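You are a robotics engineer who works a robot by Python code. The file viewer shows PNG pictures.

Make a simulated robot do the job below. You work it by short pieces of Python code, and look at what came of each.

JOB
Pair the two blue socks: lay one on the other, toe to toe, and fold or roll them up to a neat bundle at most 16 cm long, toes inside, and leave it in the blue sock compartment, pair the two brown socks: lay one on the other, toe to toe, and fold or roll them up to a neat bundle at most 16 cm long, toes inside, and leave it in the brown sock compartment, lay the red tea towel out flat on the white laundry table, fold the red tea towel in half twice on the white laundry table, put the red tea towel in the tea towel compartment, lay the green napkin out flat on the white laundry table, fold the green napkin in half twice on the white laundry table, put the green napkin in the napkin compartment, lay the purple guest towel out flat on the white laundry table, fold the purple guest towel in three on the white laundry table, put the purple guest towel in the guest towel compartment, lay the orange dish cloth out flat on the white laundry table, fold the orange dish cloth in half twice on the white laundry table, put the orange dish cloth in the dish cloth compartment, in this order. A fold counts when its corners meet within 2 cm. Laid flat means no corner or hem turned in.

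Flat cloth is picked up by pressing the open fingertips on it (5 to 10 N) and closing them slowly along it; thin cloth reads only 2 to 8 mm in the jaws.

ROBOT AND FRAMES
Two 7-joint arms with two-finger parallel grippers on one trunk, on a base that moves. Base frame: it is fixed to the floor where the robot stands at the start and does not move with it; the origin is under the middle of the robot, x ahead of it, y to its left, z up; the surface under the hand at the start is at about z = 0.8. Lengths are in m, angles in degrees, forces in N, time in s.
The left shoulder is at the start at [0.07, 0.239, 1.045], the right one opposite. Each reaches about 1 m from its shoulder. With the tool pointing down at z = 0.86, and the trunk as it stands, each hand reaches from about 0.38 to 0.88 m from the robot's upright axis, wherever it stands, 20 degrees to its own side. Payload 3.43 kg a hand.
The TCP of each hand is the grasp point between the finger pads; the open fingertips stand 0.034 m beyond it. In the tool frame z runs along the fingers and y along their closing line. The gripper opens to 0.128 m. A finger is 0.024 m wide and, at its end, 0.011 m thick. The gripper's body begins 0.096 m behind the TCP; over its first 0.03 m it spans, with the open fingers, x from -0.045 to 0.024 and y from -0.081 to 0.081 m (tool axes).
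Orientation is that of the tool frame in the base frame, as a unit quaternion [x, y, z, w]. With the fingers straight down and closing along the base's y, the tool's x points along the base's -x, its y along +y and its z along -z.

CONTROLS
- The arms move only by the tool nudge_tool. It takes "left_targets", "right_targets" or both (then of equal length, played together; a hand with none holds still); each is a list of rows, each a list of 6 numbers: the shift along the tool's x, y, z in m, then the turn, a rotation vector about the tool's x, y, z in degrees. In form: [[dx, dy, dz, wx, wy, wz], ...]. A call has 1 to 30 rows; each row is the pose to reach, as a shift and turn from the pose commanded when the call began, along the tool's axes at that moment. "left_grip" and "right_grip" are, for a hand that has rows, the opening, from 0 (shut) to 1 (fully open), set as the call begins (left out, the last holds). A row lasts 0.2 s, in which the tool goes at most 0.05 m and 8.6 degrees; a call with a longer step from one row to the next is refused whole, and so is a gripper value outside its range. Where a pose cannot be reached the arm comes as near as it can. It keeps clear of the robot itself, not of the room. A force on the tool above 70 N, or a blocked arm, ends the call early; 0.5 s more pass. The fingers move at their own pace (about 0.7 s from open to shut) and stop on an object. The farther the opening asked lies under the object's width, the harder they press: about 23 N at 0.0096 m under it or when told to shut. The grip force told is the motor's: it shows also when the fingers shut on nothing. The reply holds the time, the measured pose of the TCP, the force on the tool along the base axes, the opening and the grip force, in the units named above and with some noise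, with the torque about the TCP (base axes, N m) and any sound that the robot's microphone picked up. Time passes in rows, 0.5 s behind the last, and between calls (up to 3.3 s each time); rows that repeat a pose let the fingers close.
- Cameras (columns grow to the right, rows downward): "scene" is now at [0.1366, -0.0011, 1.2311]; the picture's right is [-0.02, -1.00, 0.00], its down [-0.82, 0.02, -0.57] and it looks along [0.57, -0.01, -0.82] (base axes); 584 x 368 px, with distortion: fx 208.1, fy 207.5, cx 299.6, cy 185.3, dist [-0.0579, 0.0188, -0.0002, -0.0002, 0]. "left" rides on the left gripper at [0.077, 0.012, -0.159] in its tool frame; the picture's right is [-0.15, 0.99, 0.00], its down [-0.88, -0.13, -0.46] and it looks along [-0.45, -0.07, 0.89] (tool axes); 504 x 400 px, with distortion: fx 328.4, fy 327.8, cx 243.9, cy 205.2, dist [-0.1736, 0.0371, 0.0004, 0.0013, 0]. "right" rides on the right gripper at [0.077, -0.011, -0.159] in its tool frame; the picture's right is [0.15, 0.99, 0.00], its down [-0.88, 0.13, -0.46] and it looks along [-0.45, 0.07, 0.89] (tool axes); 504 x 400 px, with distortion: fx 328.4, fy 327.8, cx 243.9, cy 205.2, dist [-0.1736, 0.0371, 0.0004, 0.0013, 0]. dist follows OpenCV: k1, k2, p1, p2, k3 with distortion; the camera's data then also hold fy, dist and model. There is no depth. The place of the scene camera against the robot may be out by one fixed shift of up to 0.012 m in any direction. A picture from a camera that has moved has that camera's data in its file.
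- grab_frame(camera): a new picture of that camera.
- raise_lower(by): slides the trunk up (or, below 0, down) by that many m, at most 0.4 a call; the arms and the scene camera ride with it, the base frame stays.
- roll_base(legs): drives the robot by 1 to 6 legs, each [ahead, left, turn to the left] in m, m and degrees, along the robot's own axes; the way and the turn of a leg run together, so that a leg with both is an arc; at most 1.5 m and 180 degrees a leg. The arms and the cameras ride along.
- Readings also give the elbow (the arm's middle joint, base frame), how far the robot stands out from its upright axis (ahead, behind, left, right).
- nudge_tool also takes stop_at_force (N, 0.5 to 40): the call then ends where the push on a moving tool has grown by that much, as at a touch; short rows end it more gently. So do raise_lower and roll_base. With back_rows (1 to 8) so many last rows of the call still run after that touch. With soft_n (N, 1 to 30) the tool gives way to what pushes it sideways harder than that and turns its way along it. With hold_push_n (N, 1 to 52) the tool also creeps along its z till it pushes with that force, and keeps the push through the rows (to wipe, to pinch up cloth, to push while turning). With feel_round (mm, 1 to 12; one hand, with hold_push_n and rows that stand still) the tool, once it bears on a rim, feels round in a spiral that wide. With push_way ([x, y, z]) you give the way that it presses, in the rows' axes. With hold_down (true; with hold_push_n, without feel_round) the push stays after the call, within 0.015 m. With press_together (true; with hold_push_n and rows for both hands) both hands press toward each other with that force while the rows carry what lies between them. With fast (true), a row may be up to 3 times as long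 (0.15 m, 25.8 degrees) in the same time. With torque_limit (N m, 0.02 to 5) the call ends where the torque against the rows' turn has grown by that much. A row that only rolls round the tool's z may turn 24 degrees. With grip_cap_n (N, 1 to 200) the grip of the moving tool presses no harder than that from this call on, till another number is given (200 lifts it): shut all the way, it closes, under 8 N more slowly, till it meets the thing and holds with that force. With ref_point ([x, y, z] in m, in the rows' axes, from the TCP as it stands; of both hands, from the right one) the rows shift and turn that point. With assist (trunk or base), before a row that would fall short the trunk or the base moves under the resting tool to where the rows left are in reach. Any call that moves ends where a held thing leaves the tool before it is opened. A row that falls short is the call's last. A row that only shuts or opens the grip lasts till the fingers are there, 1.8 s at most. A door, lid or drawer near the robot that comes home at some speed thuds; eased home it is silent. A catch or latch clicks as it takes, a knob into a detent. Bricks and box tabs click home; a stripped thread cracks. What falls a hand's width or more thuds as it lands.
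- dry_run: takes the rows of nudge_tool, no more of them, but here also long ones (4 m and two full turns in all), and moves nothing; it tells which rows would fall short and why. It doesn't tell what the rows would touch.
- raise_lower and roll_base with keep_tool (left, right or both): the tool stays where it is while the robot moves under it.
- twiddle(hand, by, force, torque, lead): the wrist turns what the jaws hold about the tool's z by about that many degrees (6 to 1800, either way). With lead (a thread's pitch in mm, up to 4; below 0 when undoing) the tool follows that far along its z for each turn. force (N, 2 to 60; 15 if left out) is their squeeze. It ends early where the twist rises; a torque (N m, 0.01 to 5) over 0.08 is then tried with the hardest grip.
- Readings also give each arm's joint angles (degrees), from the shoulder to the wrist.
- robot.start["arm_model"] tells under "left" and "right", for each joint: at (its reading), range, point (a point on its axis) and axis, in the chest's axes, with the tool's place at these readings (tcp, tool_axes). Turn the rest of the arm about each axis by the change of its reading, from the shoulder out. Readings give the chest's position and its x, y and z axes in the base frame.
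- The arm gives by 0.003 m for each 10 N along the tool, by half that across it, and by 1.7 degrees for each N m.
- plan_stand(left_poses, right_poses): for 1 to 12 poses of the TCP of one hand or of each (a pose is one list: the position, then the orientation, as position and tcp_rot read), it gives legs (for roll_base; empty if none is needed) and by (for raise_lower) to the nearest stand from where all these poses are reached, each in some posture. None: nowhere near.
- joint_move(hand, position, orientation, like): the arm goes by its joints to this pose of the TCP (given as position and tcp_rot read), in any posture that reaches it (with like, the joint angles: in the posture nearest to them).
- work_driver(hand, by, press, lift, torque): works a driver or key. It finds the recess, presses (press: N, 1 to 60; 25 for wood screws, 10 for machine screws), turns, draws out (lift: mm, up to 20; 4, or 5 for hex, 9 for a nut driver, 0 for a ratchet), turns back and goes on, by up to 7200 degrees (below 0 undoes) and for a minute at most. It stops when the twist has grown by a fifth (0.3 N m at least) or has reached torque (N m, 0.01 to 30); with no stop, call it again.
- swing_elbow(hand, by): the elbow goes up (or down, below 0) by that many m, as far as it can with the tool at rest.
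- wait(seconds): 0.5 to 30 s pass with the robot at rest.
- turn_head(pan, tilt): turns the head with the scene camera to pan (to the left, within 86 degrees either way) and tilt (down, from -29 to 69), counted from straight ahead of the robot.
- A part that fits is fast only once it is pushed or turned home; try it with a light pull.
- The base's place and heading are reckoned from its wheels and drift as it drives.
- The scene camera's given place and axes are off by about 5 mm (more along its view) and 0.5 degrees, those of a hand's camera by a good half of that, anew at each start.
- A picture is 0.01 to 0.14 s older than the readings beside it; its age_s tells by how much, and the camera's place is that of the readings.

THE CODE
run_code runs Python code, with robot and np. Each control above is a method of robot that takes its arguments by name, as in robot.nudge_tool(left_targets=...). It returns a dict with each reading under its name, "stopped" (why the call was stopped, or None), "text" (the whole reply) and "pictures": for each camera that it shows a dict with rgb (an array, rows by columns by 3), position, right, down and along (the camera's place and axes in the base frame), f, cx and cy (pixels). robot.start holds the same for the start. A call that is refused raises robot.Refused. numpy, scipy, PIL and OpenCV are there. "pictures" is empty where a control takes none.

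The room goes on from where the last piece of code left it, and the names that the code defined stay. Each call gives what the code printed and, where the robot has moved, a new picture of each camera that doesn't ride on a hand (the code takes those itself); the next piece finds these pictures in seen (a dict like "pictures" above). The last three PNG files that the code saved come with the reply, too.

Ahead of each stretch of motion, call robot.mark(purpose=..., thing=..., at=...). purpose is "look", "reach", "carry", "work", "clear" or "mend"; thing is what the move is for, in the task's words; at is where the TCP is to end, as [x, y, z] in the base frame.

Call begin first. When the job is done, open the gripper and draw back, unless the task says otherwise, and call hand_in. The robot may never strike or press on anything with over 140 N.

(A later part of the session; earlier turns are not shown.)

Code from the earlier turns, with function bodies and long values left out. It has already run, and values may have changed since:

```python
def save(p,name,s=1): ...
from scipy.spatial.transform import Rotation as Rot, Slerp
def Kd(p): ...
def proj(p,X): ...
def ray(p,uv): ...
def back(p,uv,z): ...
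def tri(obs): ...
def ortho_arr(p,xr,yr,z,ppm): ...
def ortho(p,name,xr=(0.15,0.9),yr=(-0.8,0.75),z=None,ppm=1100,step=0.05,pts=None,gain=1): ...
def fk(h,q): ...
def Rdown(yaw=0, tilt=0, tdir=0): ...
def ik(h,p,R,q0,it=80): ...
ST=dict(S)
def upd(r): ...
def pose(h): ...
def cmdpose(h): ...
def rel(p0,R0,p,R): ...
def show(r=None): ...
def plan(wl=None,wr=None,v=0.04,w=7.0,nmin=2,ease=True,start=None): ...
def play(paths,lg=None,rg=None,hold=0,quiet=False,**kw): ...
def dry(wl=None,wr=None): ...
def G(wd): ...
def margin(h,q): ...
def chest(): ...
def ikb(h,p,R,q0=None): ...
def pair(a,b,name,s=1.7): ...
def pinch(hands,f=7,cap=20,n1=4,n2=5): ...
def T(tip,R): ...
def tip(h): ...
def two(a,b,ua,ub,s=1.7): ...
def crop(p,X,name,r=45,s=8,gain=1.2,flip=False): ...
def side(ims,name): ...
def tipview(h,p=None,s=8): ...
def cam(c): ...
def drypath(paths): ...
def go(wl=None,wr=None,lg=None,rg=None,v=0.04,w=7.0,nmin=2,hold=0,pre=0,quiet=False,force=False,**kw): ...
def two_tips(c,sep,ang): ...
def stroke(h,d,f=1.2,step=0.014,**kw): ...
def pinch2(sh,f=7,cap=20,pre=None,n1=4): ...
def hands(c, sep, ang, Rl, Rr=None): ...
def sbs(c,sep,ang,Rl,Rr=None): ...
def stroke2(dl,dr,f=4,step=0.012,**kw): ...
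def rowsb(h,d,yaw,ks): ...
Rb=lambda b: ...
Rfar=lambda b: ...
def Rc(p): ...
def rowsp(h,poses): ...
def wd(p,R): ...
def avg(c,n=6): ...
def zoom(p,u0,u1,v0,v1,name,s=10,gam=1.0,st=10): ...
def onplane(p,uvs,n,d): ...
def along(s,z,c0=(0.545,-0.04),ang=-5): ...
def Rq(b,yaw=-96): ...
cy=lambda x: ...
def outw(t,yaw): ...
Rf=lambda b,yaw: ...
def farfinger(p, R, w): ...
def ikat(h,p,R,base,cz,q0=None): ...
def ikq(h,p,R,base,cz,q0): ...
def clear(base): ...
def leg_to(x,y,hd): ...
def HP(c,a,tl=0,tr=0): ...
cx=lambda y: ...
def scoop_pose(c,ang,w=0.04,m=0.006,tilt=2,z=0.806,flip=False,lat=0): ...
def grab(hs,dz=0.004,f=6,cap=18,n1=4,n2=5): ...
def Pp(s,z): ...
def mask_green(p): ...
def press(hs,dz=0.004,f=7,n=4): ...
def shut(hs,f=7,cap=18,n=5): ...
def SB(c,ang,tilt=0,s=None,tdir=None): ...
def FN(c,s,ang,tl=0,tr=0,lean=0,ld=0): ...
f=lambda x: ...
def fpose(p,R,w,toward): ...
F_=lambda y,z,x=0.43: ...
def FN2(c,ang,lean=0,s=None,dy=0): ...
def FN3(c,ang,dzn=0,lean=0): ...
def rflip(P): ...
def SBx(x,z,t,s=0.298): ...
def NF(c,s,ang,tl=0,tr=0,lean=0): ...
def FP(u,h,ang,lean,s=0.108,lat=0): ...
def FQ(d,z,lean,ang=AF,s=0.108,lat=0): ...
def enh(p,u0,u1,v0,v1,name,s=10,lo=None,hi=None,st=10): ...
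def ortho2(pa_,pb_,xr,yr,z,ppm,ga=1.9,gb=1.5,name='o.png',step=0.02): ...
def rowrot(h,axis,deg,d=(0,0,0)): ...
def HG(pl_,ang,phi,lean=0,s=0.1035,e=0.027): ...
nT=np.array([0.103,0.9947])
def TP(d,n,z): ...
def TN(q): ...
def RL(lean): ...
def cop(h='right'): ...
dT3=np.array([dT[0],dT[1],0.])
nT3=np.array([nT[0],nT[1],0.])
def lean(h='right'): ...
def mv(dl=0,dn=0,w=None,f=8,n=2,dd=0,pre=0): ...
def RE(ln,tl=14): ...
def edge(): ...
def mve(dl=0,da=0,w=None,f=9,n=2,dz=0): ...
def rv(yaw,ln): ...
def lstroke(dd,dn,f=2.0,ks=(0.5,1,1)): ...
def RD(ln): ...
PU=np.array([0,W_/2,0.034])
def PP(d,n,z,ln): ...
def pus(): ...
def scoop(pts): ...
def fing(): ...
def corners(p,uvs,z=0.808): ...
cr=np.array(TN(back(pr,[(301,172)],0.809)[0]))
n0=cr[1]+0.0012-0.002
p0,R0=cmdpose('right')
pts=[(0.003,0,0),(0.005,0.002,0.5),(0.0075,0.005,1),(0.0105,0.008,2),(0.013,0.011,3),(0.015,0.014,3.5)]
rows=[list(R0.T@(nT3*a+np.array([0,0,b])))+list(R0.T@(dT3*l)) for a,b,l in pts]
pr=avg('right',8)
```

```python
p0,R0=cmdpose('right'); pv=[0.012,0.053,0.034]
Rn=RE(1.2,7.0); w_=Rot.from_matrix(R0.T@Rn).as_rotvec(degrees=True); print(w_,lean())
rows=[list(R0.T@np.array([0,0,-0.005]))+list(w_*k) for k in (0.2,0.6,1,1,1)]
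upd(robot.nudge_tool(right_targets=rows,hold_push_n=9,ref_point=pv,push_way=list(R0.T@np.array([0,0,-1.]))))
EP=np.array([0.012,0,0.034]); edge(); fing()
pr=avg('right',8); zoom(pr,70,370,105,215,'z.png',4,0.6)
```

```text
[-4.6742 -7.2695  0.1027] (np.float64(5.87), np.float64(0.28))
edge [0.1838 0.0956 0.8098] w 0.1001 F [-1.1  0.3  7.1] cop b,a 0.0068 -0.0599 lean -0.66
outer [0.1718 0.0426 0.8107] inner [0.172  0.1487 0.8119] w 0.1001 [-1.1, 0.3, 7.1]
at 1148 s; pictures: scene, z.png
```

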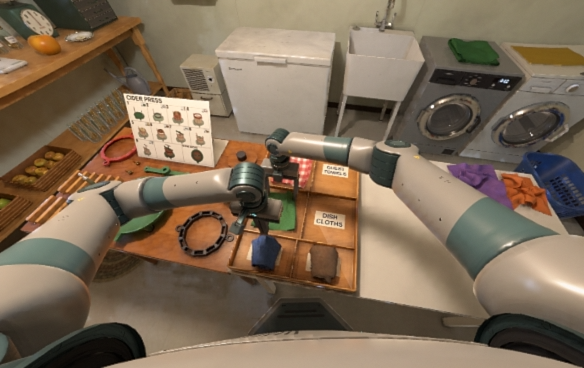

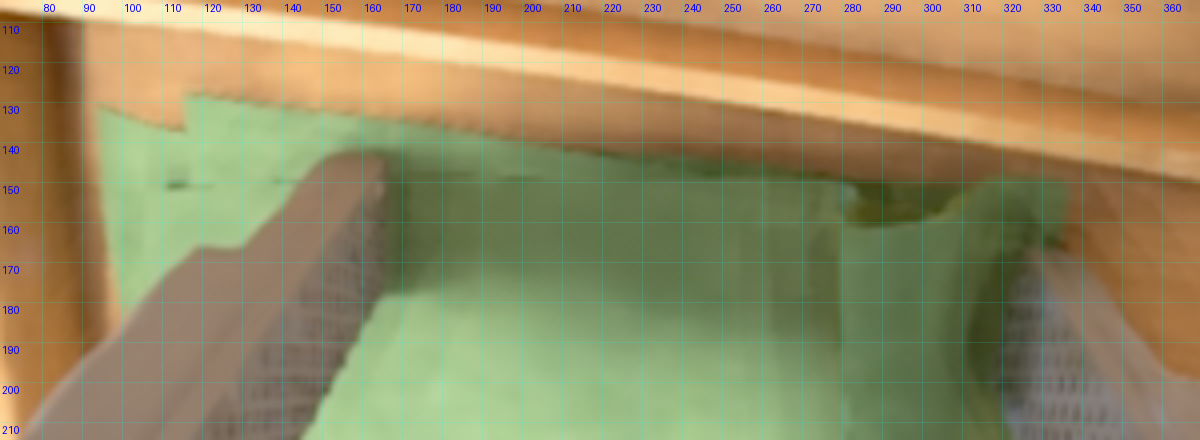

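```python
mve(-1.4,0,f=9,n=3); fing()
mve(0,-0.0045,w=0.109,f=9,n=2); fing()
pr=avg('right',8); zoom(pr,60,370,105,215,'z.png',4,0.6)
```

```text
edge [0.1832 0.0959 0.8091] w 0.1002 F [ 0.  -0.8  6.5] cop b,a -0.0051 -0.0401 lean 0.26
outer [0.1713 0.0428 0.8108] inner [0.1714 0.149  0.8103] w 0.1002 [0.0, -0.8, 6.5]
edge [0.1833 0.0933 0.8083] w 0.1091 F [0.9 2.4 6.2] cop b,a -0.0008 -0.0226 lean 0.25
outer [0.1715 0.0358 0.81  ] inner [0.1713 0.1509 0.8095] w 0.1091 [0.9, 2.4, 6.2]
at 1150 s; pictures: scene, z.png
```

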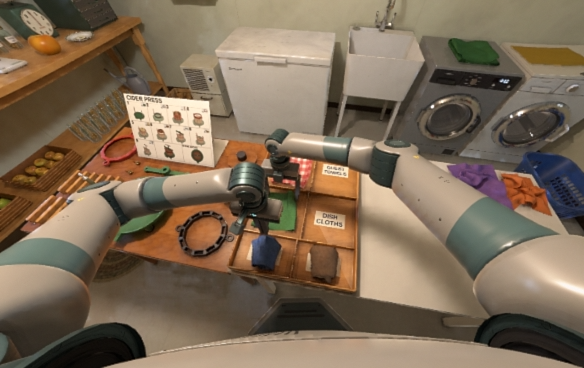

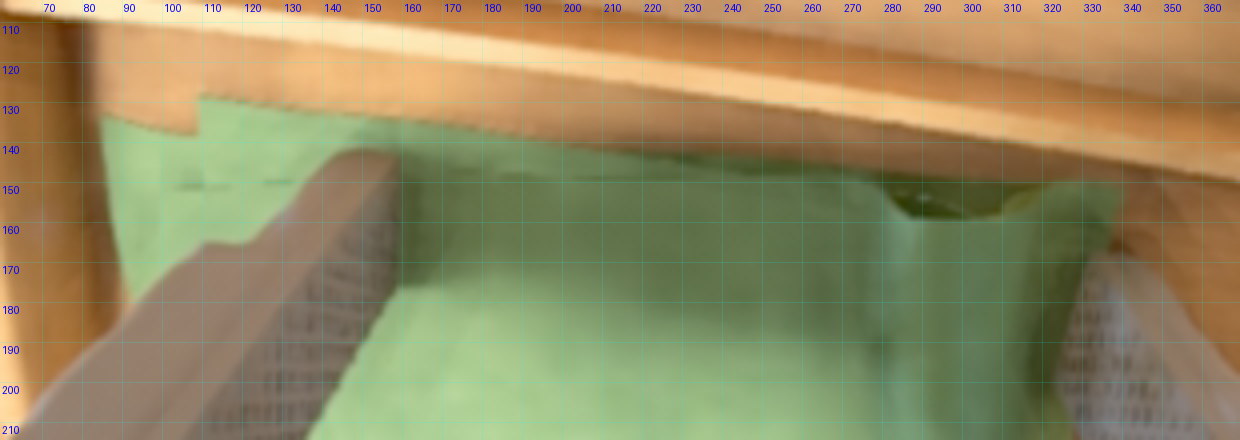

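```python
mve(0,-0.006,w=0.119,f=9,n=2); fing()
pr=avg('right',8); zoom(pr,50,370,105,215,'z.png',4,0.6)
```

```text
edge [0.1828 0.0871 0.8073] w 0.1193 F [0.3 0.4 5.4] cop b,a -0.003 0.0794 lean -0.67
outer [0.1709 0.0244 0.808 ] inner [0.1709 0.1497 0.8095] w 0.1193 [0.3, 0.4, 5.4]
at 1150 s; pictures: scene, z.png
```

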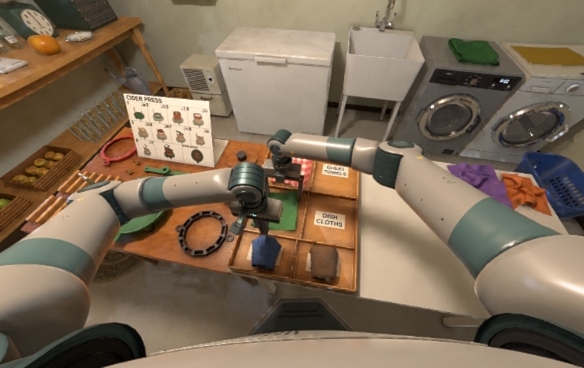

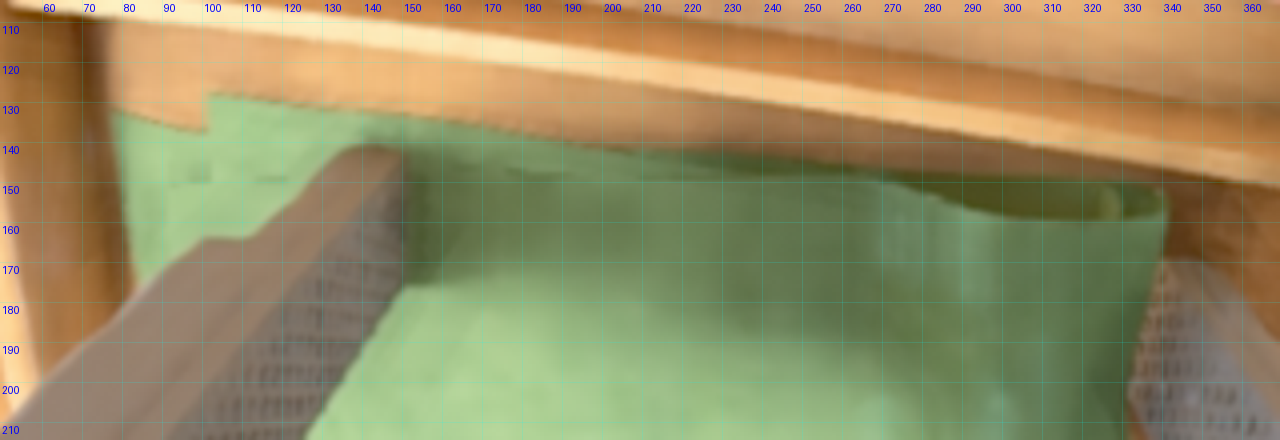

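```python
p0,R0=cmdpose('right'); pv=[0.0,0.0597,0.034]
upd(robot.nudge_tool(right_targets=[list(R0.T@np.array([0,0,0.004*k]))+list(R0.T@(dT3*5*k)) for k in (0.5,1)],ref_point=pv)); print(pus())
p0,R0=cmdpose('right'); pts=[(0,0.004),(0.001,0.009),(0.003,0.014),(0.007,0.018),(0.011,0.0175)]
upd(robot.nudge_tool(right_targets=[list(R0.T@(nT3*a+np.array([0,0,b])))+[0,0,0] for a,b in pts],right_grip=G(0.104))); print(pus())
pa_=avg('right',6); zoom(pa_,240,400,115,225,'z0.png',7,0.6)
scoop([(0.0005,-0.005),(0.001,-0.010),(0.001,-0.014)])
pr=avg('right',8); zoom(pr,240,400,115,225,'z.png',7,0.6); fing()
```

```text
[0.1723 0.0255 0.8115]
[0.1708 0.0444 0.8293]
[0.1717 0.0463 0.8139] [0.4, 0.4, 0.6]
outer [0.1717 0.0433 0.8137] inner [0.1716 0.1525 0.8227] w 0.1036 [0.4, 0.4, 0.6]
at 1154 s; pictures: scene, z0.png, z.png
```

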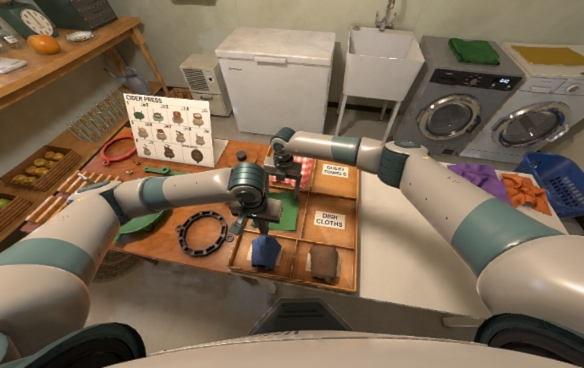

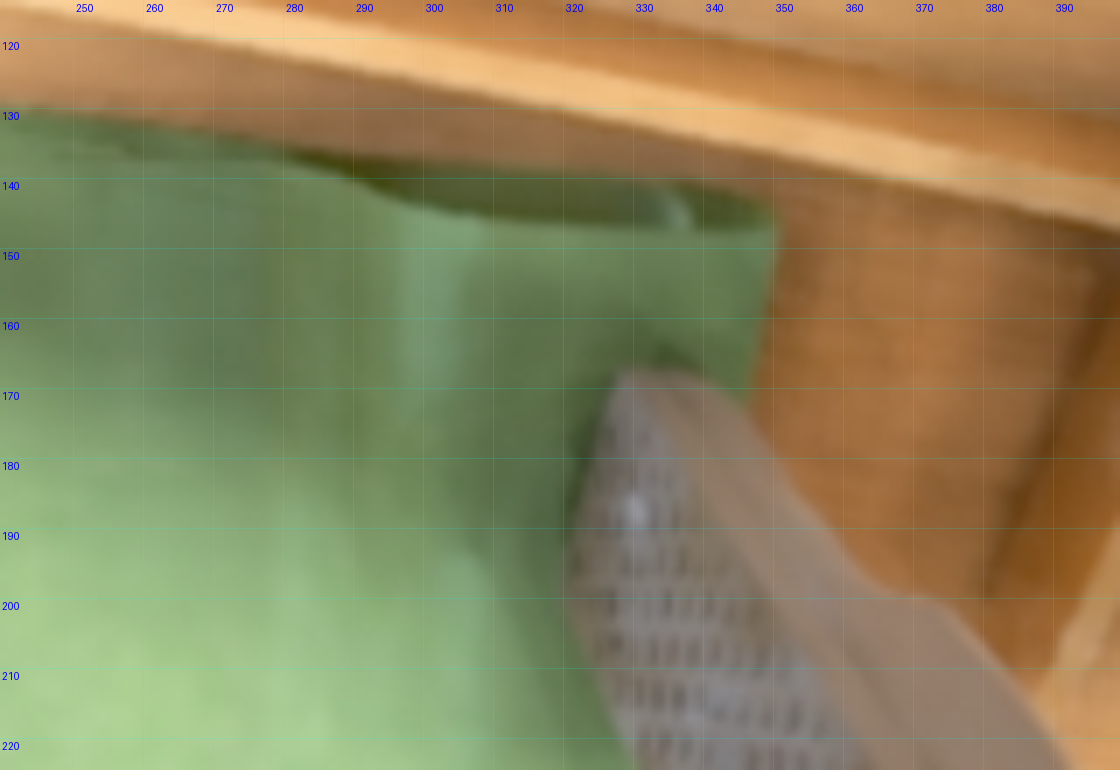

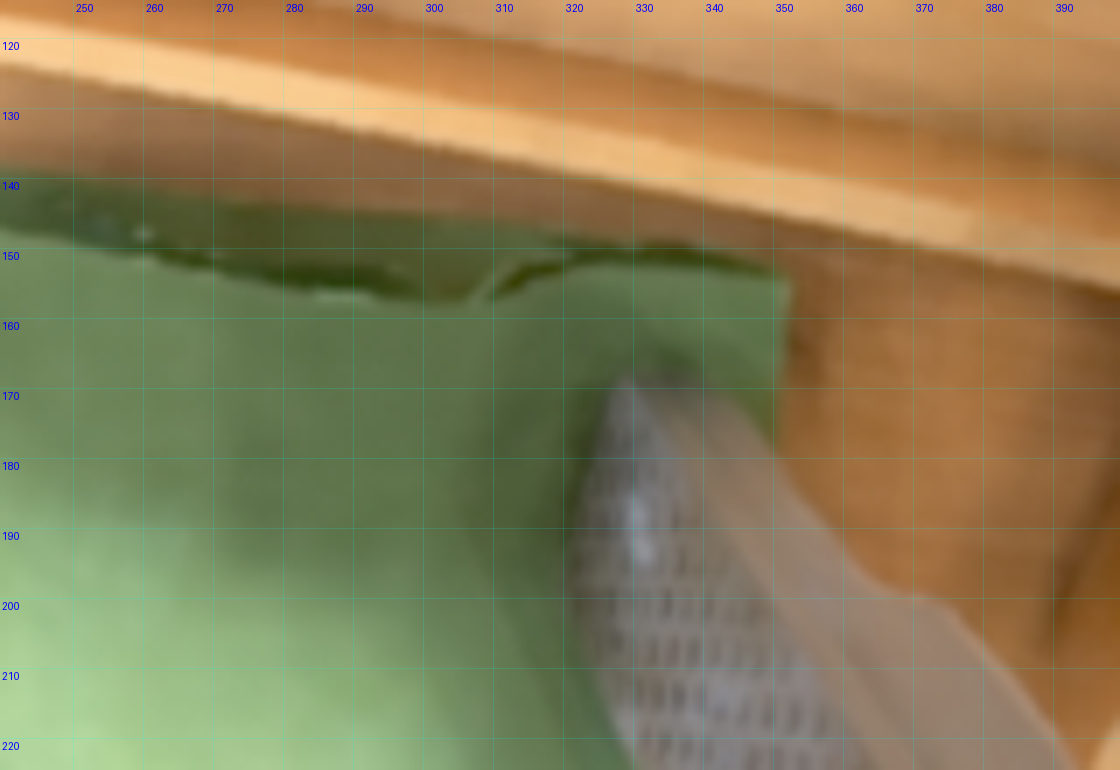

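```python
p0,R0=cmdpose('right'); dn_=list(R0.T@np.array([0,0,-1.]))
rows=[list(R0.T@(nT3*a+np.array([0,0,b])))+[0,0,0] for a,b in [(0.002,-0.002),(0.003,-0.004),(0.003,-0.005),(0.003,-0.005)]]
upd(robot.nudge_tool(right_targets=rows,hold_push_n=10,push_way=dn_)); fing()
pa_=avg('right',6); zoom(pa_,70,390,105,215,'z0.png',4,0.6)
upd(robot.nudge_tool(right_targets=rowsb('right',-nT*0.018,0,(0.35,0.7,1,1)),hold_push_n=8,push_way=dn_)); fing()
pr=avg('right',8); zoom(pr,70,390,105,215,'z.png',4,0.6)
```

```text
outer [0.1723 0.0441 0.8089] inner [0.1725 0.1538 0.8159] w 0.1039 [-2.0, -3.4, 11.7]
outer [0.1724 0.028  0.8102] inner [0.1719 0.1366 0.8185] w 0.1029 [0.2, 2.6, 8.9]
at 1156 s; pictures: scene, z0.png, z.png
```

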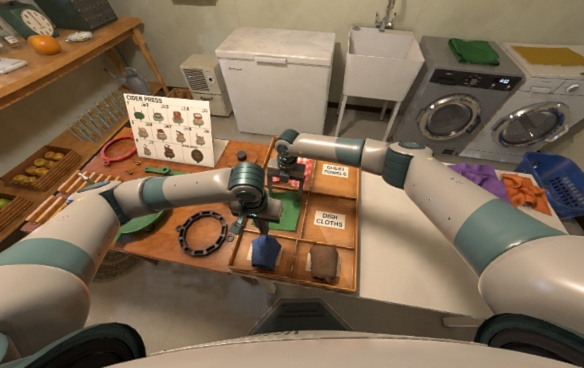

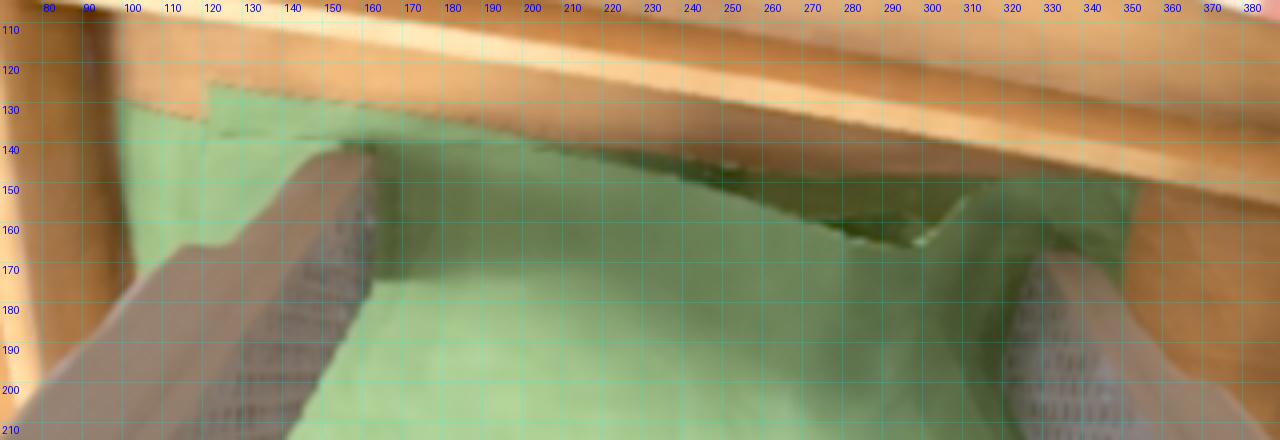

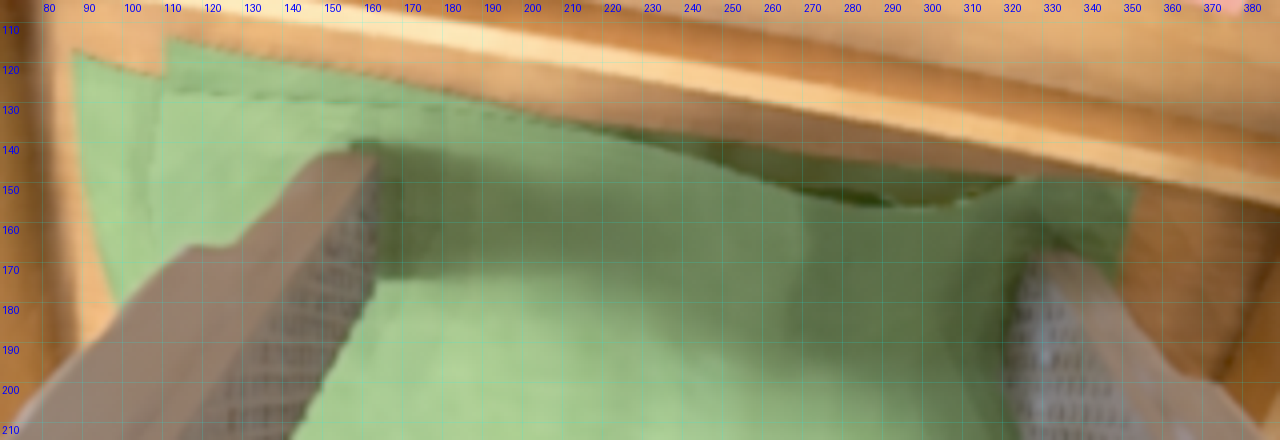

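```python
corners(pr,[(87.5,117),(111,114),(109,128)])
for uv,z in [((354.5,150),0.808),((350,172),0.808),((327.5,167),0.8087)]: print(uv,np.round(TN(back(pr,[uv],z)[0]),4))
pr=avg('right',16); zoom(pr,215,375,125,185,'z.png',7,0.5)
```

```text
(87.5, 117) [0.1897 0.1886 0.808 ]
(111, 114) [0.1941 0.1717 0.808 ]
(109, 128) [0.1842 0.1736 0.808 ]
{(0, 1): 0.0175, (0, 2): 0.016, (1, 2): 0.0101}
(354.5, 150) [0.1982 0.0172 0.808 ]
(350, 172) [0.1829 0.0152 0.808 ]
(327.5, 167) [0.1837 0.0305 0.8087]
at 1156 s; pictures: z.png
```

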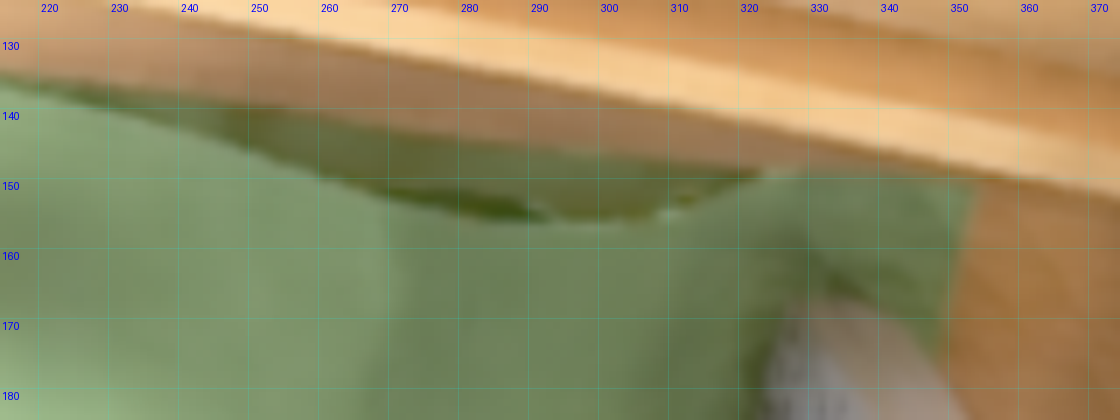

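```python
p0,R0=cmdpose('right'); pv=[0.012,0.0545,0.034]
ya=-4.3; rz=Rot.from_euler('z',ya,degrees=True).as_matrix(); aV=rz@nT3; bV=rz@dT3
Rn=RE(0.2,12.0); w_=Rot.from_matrix(R0.T@Rn).as_rotvec(degrees=True); print(w_)
upd(robot.nudge_tool(right_targets=[[0,0,0]+list(w_*k) for k in (0.5,1,1,1)],hold_push_n=12,ref_point=pv,push_way=list(R0.T@np.array([0,0,-1.])))); edge(); fing()
pr=avg('right',8); zoom(pr,70,390,105,215,'z.png',4,0.6)
```

```text
[-3.3608 -4.8181  5.1536]
edge [0.1885 0.0824 0.8079] w 0.1031 F [ 0.6  1.5 11.1] cop b,a -0.0001 -0.0465 lean -0.43
outer [0.1728 0.0289 0.81  ] inner [0.1809 0.1377 0.8109] w 0.1031 [0.6, 1.5, 11.1]
at 1158 s; pictures: scene, z.png
```

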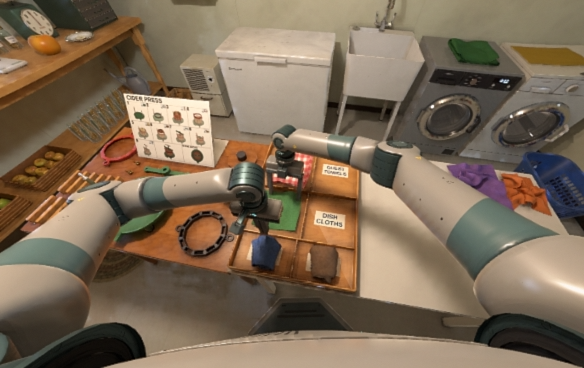

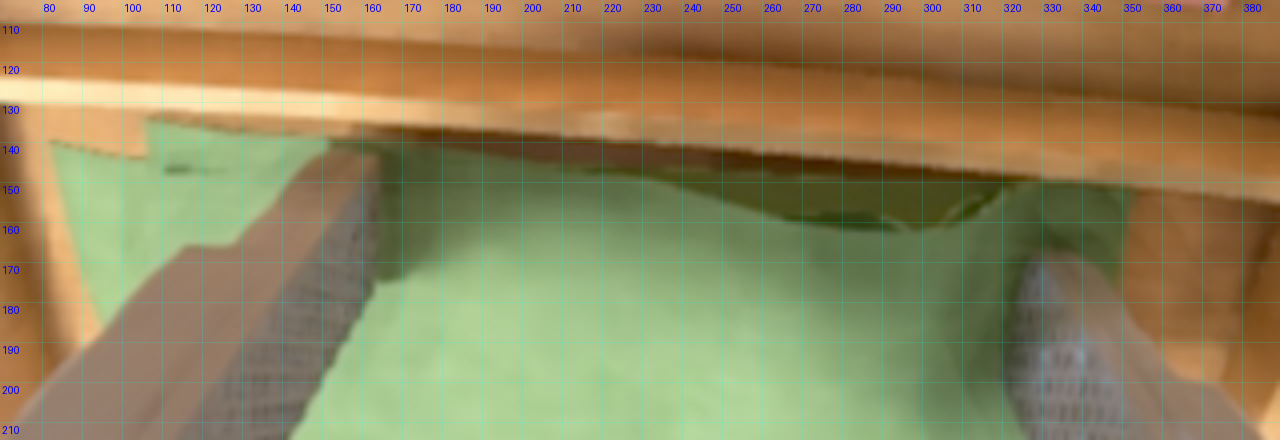

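```python
mve(-0.35,0.0,f=12,n=2)
mve(0,0.0045,w=0.111,f=12,n=2); fing()
pr=avg('right',8); zoom(pr,70,390,105,215,'z.png',4,0.6)
```

```text
edge [0.1889 0.0824 0.8075] w 0.1031 F [ 0.4  1.5 10.8] cop b,a -0.0017 -0.044 lean 0.07
edge [0.1887 0.0848 0.8093] w 0.1113 F [-1.9 -2.9 10.9] cop b,a 0.0017 -0.0244 lean 0.32
outer [0.1724 0.0272 0.8122] inner [0.1815 0.1442 0.8116] w 0.1113 [-1.9, -2.9, 10.9]
at 1159 s; pictures: scene, z.png
```

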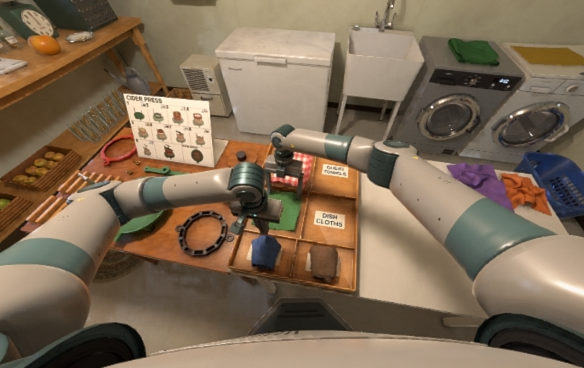

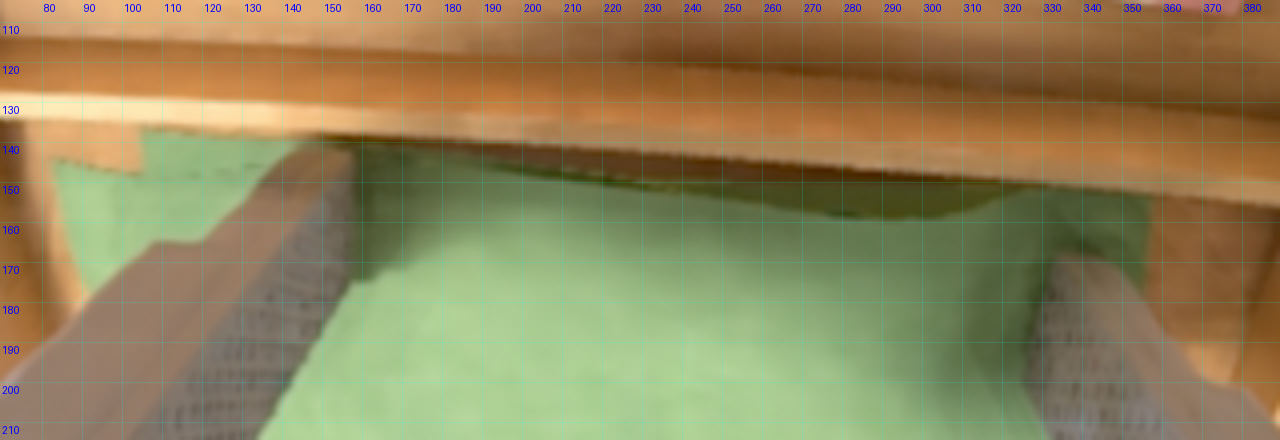

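```python
mve(0,0.0055,w=0.119,f=12,n=3); fing()
pr=avg('right',12); zoom(pr,70,390,115,215,'z.png',4,0.6); zoom(pr,70,150,125,185,'z0.png',13,0.8)
```

```text
edge [0.1894 0.0909 0.808 ] w 0.119 F [-1.1 -2.9 12.5] cop b,a -0.0028 -0.0236 lean 0.3
outer [0.1727 0.0295 0.8109] inner [0.1826 0.1541 0.8102] w 0.119 [-1.1, -2.9, 12.5]
at 1160 s; pictures: scene, z.png, z0.png
```

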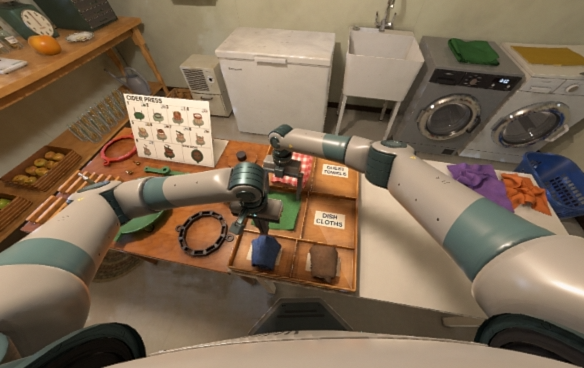

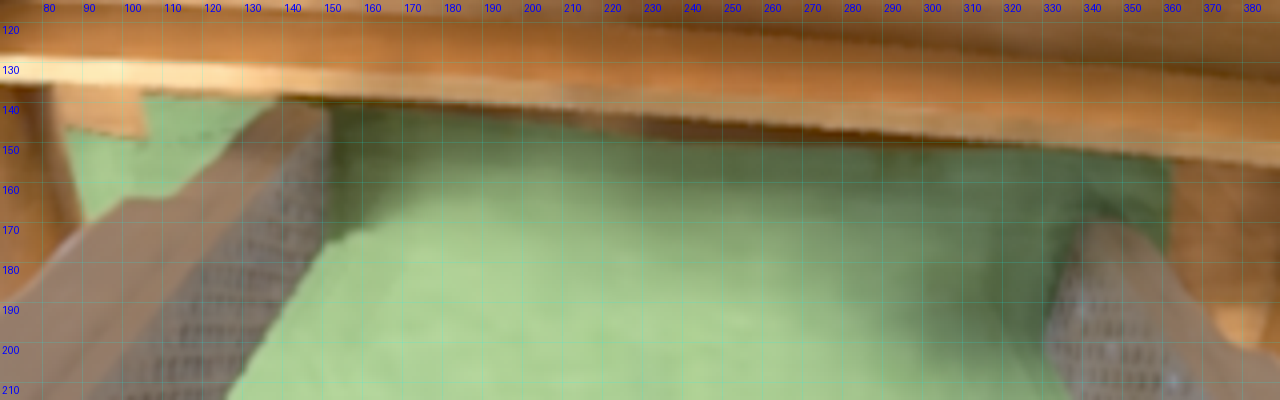

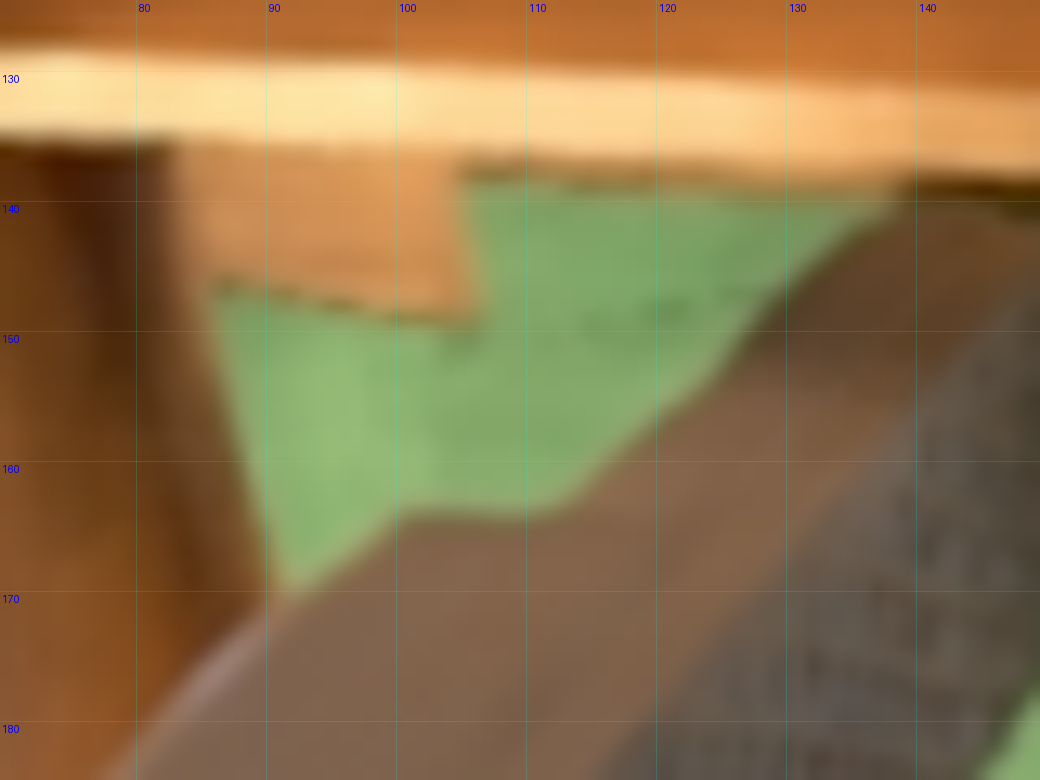

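```python
robot.mark(purpose='clear',thing='green napkin',at=list(TP(0.15,0.14,0.88)))
p0,R0=cmdpose('right')
go(wr=[(p0+[0,0,0.014],R0),T(TP(0.165,0.10,0.842),RL(0))],v=0.025,quiet=True)
pA=avg('right',10)
go(wr=[T(TP(0.125,0.165,0.85),RL(0))],v=0.03,quiet=True)
pB=avg('right',14); print(TN(pA['position']),TN(pB['position']))
uA=proj(pA,[TP(0.188,0.185,0.808)])[0]; uB=proj(pB,[TP(0.188,0.185,0.808)])[0]; print(uA,uB)
zoom(pA,int(uA[0])-25,int(uA[0])+45,int(uA[1])-22,int(uA[1])+33,'z0.png',15,0.9,5); zoom(pB,int(uB[0])-25,int(uB[0])+45,max(0,int(uB[1])-22),int(uB[1])+33,'z.png',15,0.9,5); save(pB,'a_r.png',2)
```

```text
(np.float64(0.2404), np.float64(0.107), np.float64(1.0333)) (np.float64(0.2011), np.float64(0.1744), np.float64(1.0438))
[126.069  106.1369] [226.543   58.9115]
at 1162 s; pictures: scene, z0.png, z.png, a_r.png
```

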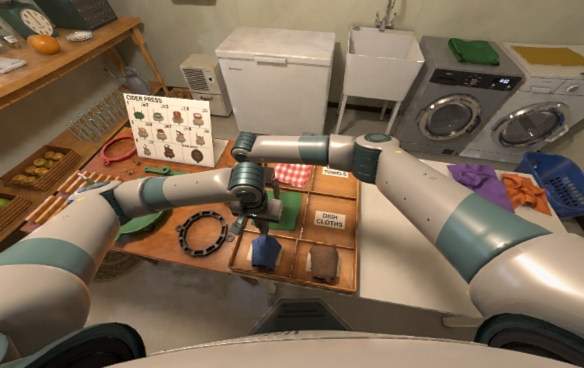

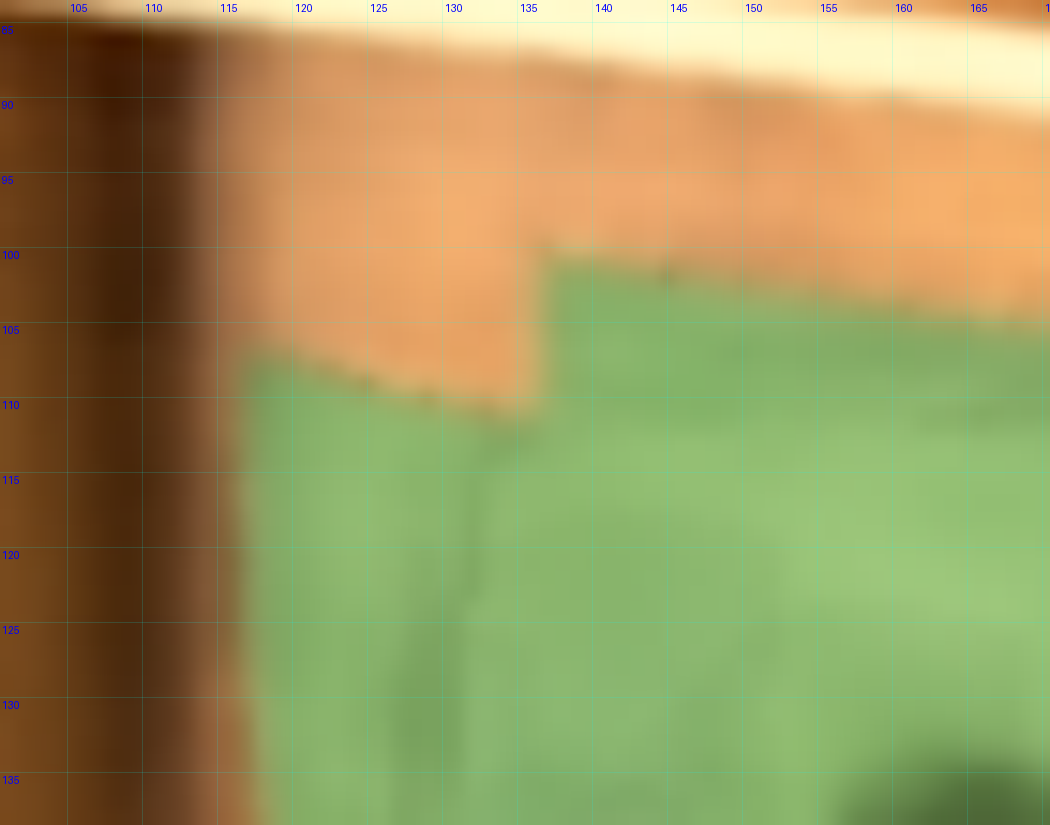

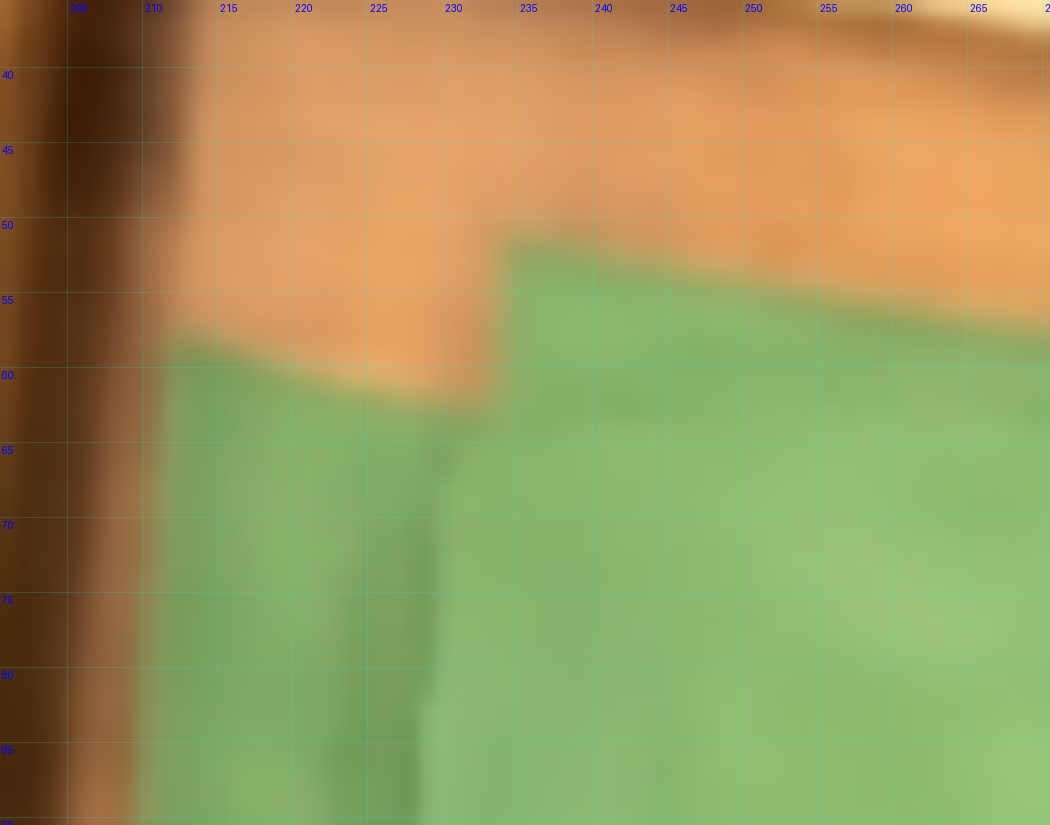

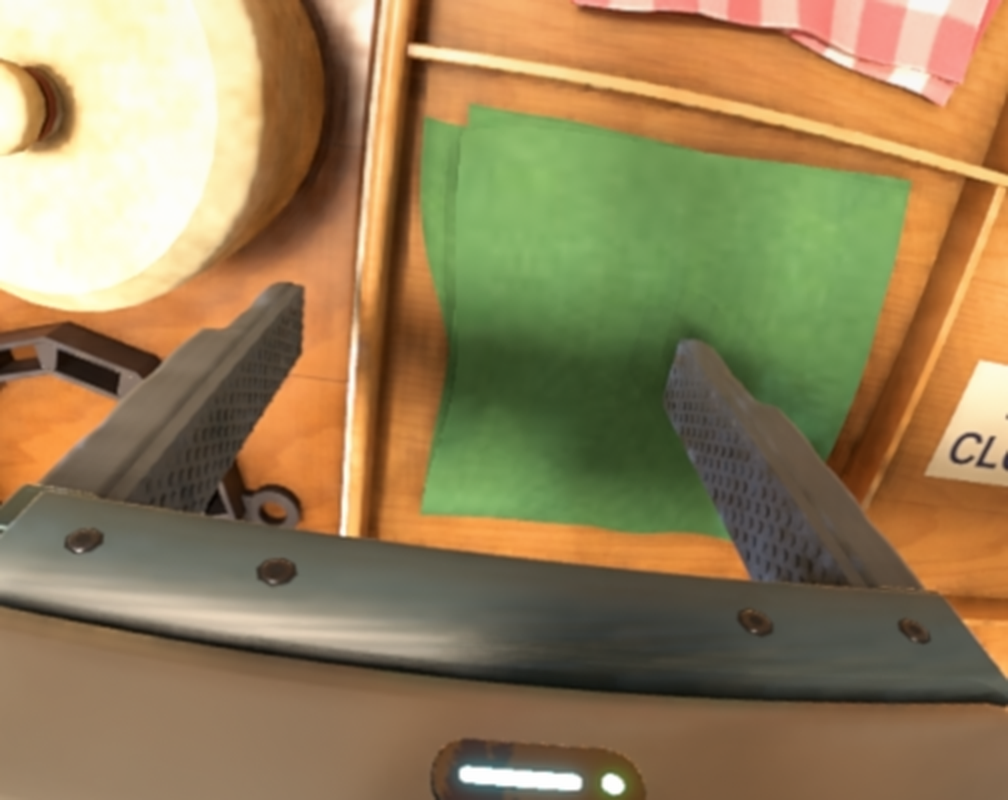

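```python
print(ST['right_contact_force'])
A_=[(116.6,106.8),(136.6,100.5),(133,113.5)]; B_=[(212,58.2),(234,51.5),(230.6,65.3)]
Q=[]
for a,b in zip(A_,B_):
    q=tri([(pA,a),(pB,b)]); q=np.array(q[0] if isinstance(q,tuple) else q); Q.append(q); print(np.round(TN(q),4))
print({(i,j):round(float(np.linalg.norm(Q[i]-Q[j])),4) for i in range(3) for j in range(i+1,3)})
corners(pB,B_); print(TN(back(pB,[(455,91)],0.808)[0]))
```

```text
[0.4, -0.4, 0.1]
[0.1859 0.195  0.8012]
[0.1924 0.1803 0.8012]
[0.1832 0.1814 0.8046]
{(0, 1): 0.0161, (0, 2): 0.0143, (1, 2): 0.0098}
(212, 58.2) [0.1871 0.1949 0.808 ]
(234, 51.5) [0.1936 0.1807 0.808 ]
(230.6, 65.3) [0.1841 0.1817 0.808 ]
{(0, 1): 0.0156, (0, 2): 0.0135, (1, 2): 0.0096}
(np.float64(0.1971), np.float64(0.0153), np.float64(0.808))
at 1162 s; pictures: none, as the robot has not moved
```

```python
for b in [(-0.085,-0.14,-6),(-0.10,-0.16,-6),(-0.10,-0.20,-6),(-0.12,-0.2,-6)]: print(b,clear(b))
robot.mark(purpose='clear',thing='green napkin',at=[0.44,0.20,1.01])
pr_,Rr_=cmdpose('right'); pl_,Rl_=cmdpose('left')
go(wl=[(pl_+[-0.01,0.01,0.04],Rl_),T((0.34,0.66,0.97),Rdown(-20)),T((0.35,0.70,0.98),Rdown(-45))],
   wr=[(pr_+[0.01,-0.02,0.06],Rr_),T((0.50,0.42,0.97),Rdown(-140)),T((0.45,0.20,0.98),Rdown(-85))],rg=G(0.05),lg=G(0.05),v=0.045,w=8)
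```

```text
(-0.085, -0.14, -6) 0.09358038813842964
(-0.1, -0.16, -6) 0.08713645843874034
(-0.1, -0.2, -6) 0.055699178009260386
(-0.12, -0.2, -6) 0.06806543625839746
t 1166.6 stopped: None | chest [-0.0384, 0.4281, 1.355] base [-0.0457, 0.4279, 5.3]
  left [0.3505, 0.7006, 1.0147] q [0.382, 0.924, 0.0, 0.002] F [-1.0, 0.7, 0.1] w 0.05 gf 0.0 J [64.1, 53.2, -78.6, 136.0, 72.2, -94.1, 30.6]
  right [0.4509, 0.2001, 1.0121] q [0.677, 0.736, 0.004, -0.001] F [-1.0, -0.1, -0.4] w 0.0495 gf 0.1 J [80.5, 56.2, -96.8, 126.5, -103.4, 80.9, -18.0]
  >> left joints allow a turn about the tool's z of: [200.0, -150.0] / right joints allow a turn about the tool's z of: [190.0, -150.0]
at 1167 s; pictures: scene
```

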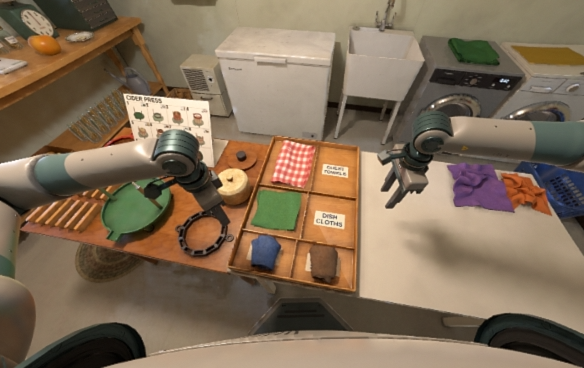

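```python
robot.mark(purpose='reach',thing='purple guest towel',at=[0.45,-0.40,1.01])
r=upd(robot.roll_base(legs=[leg_to(-0.085,-0.13,-6.0)])); show(r)
ps=avg('scene',6); save(ps,'a_s.png',2); ortho(ps,'o.png',(0.15,0.90),(-0.70,0.30),0.80,1200,0.05)
pr=avg('right',4); save(pr,'a_r.png',2)
```

```text
t 1170.2 stopped: None | chest [-0.0802, -0.1407, 1.3552] base [-0.0872, -0.1408, -6.8]
  left [0.3566, 0.0453, 1.0158] q [0.476, 0.879, 0.002, 0.0] F [-0.1, 0.2, -0.5] w 0.05 gf 0.0 J [64.2, 53.0, -78.7, 136.0, 72.2, -94.4, 30.8]
  right [0.3515, -0.4648, 1.0115] q [0.749, 0.663, 0.002, 0.0] F [-0.5, 0.1, 0.1] w 0.0495 gf 0.1 J [80.5, 56.0, -96.8, 126.3, -103.3, 81.2, -18.0]
at 1170 s; pictures: scene, a_s.png, o.png, a_r.png
```

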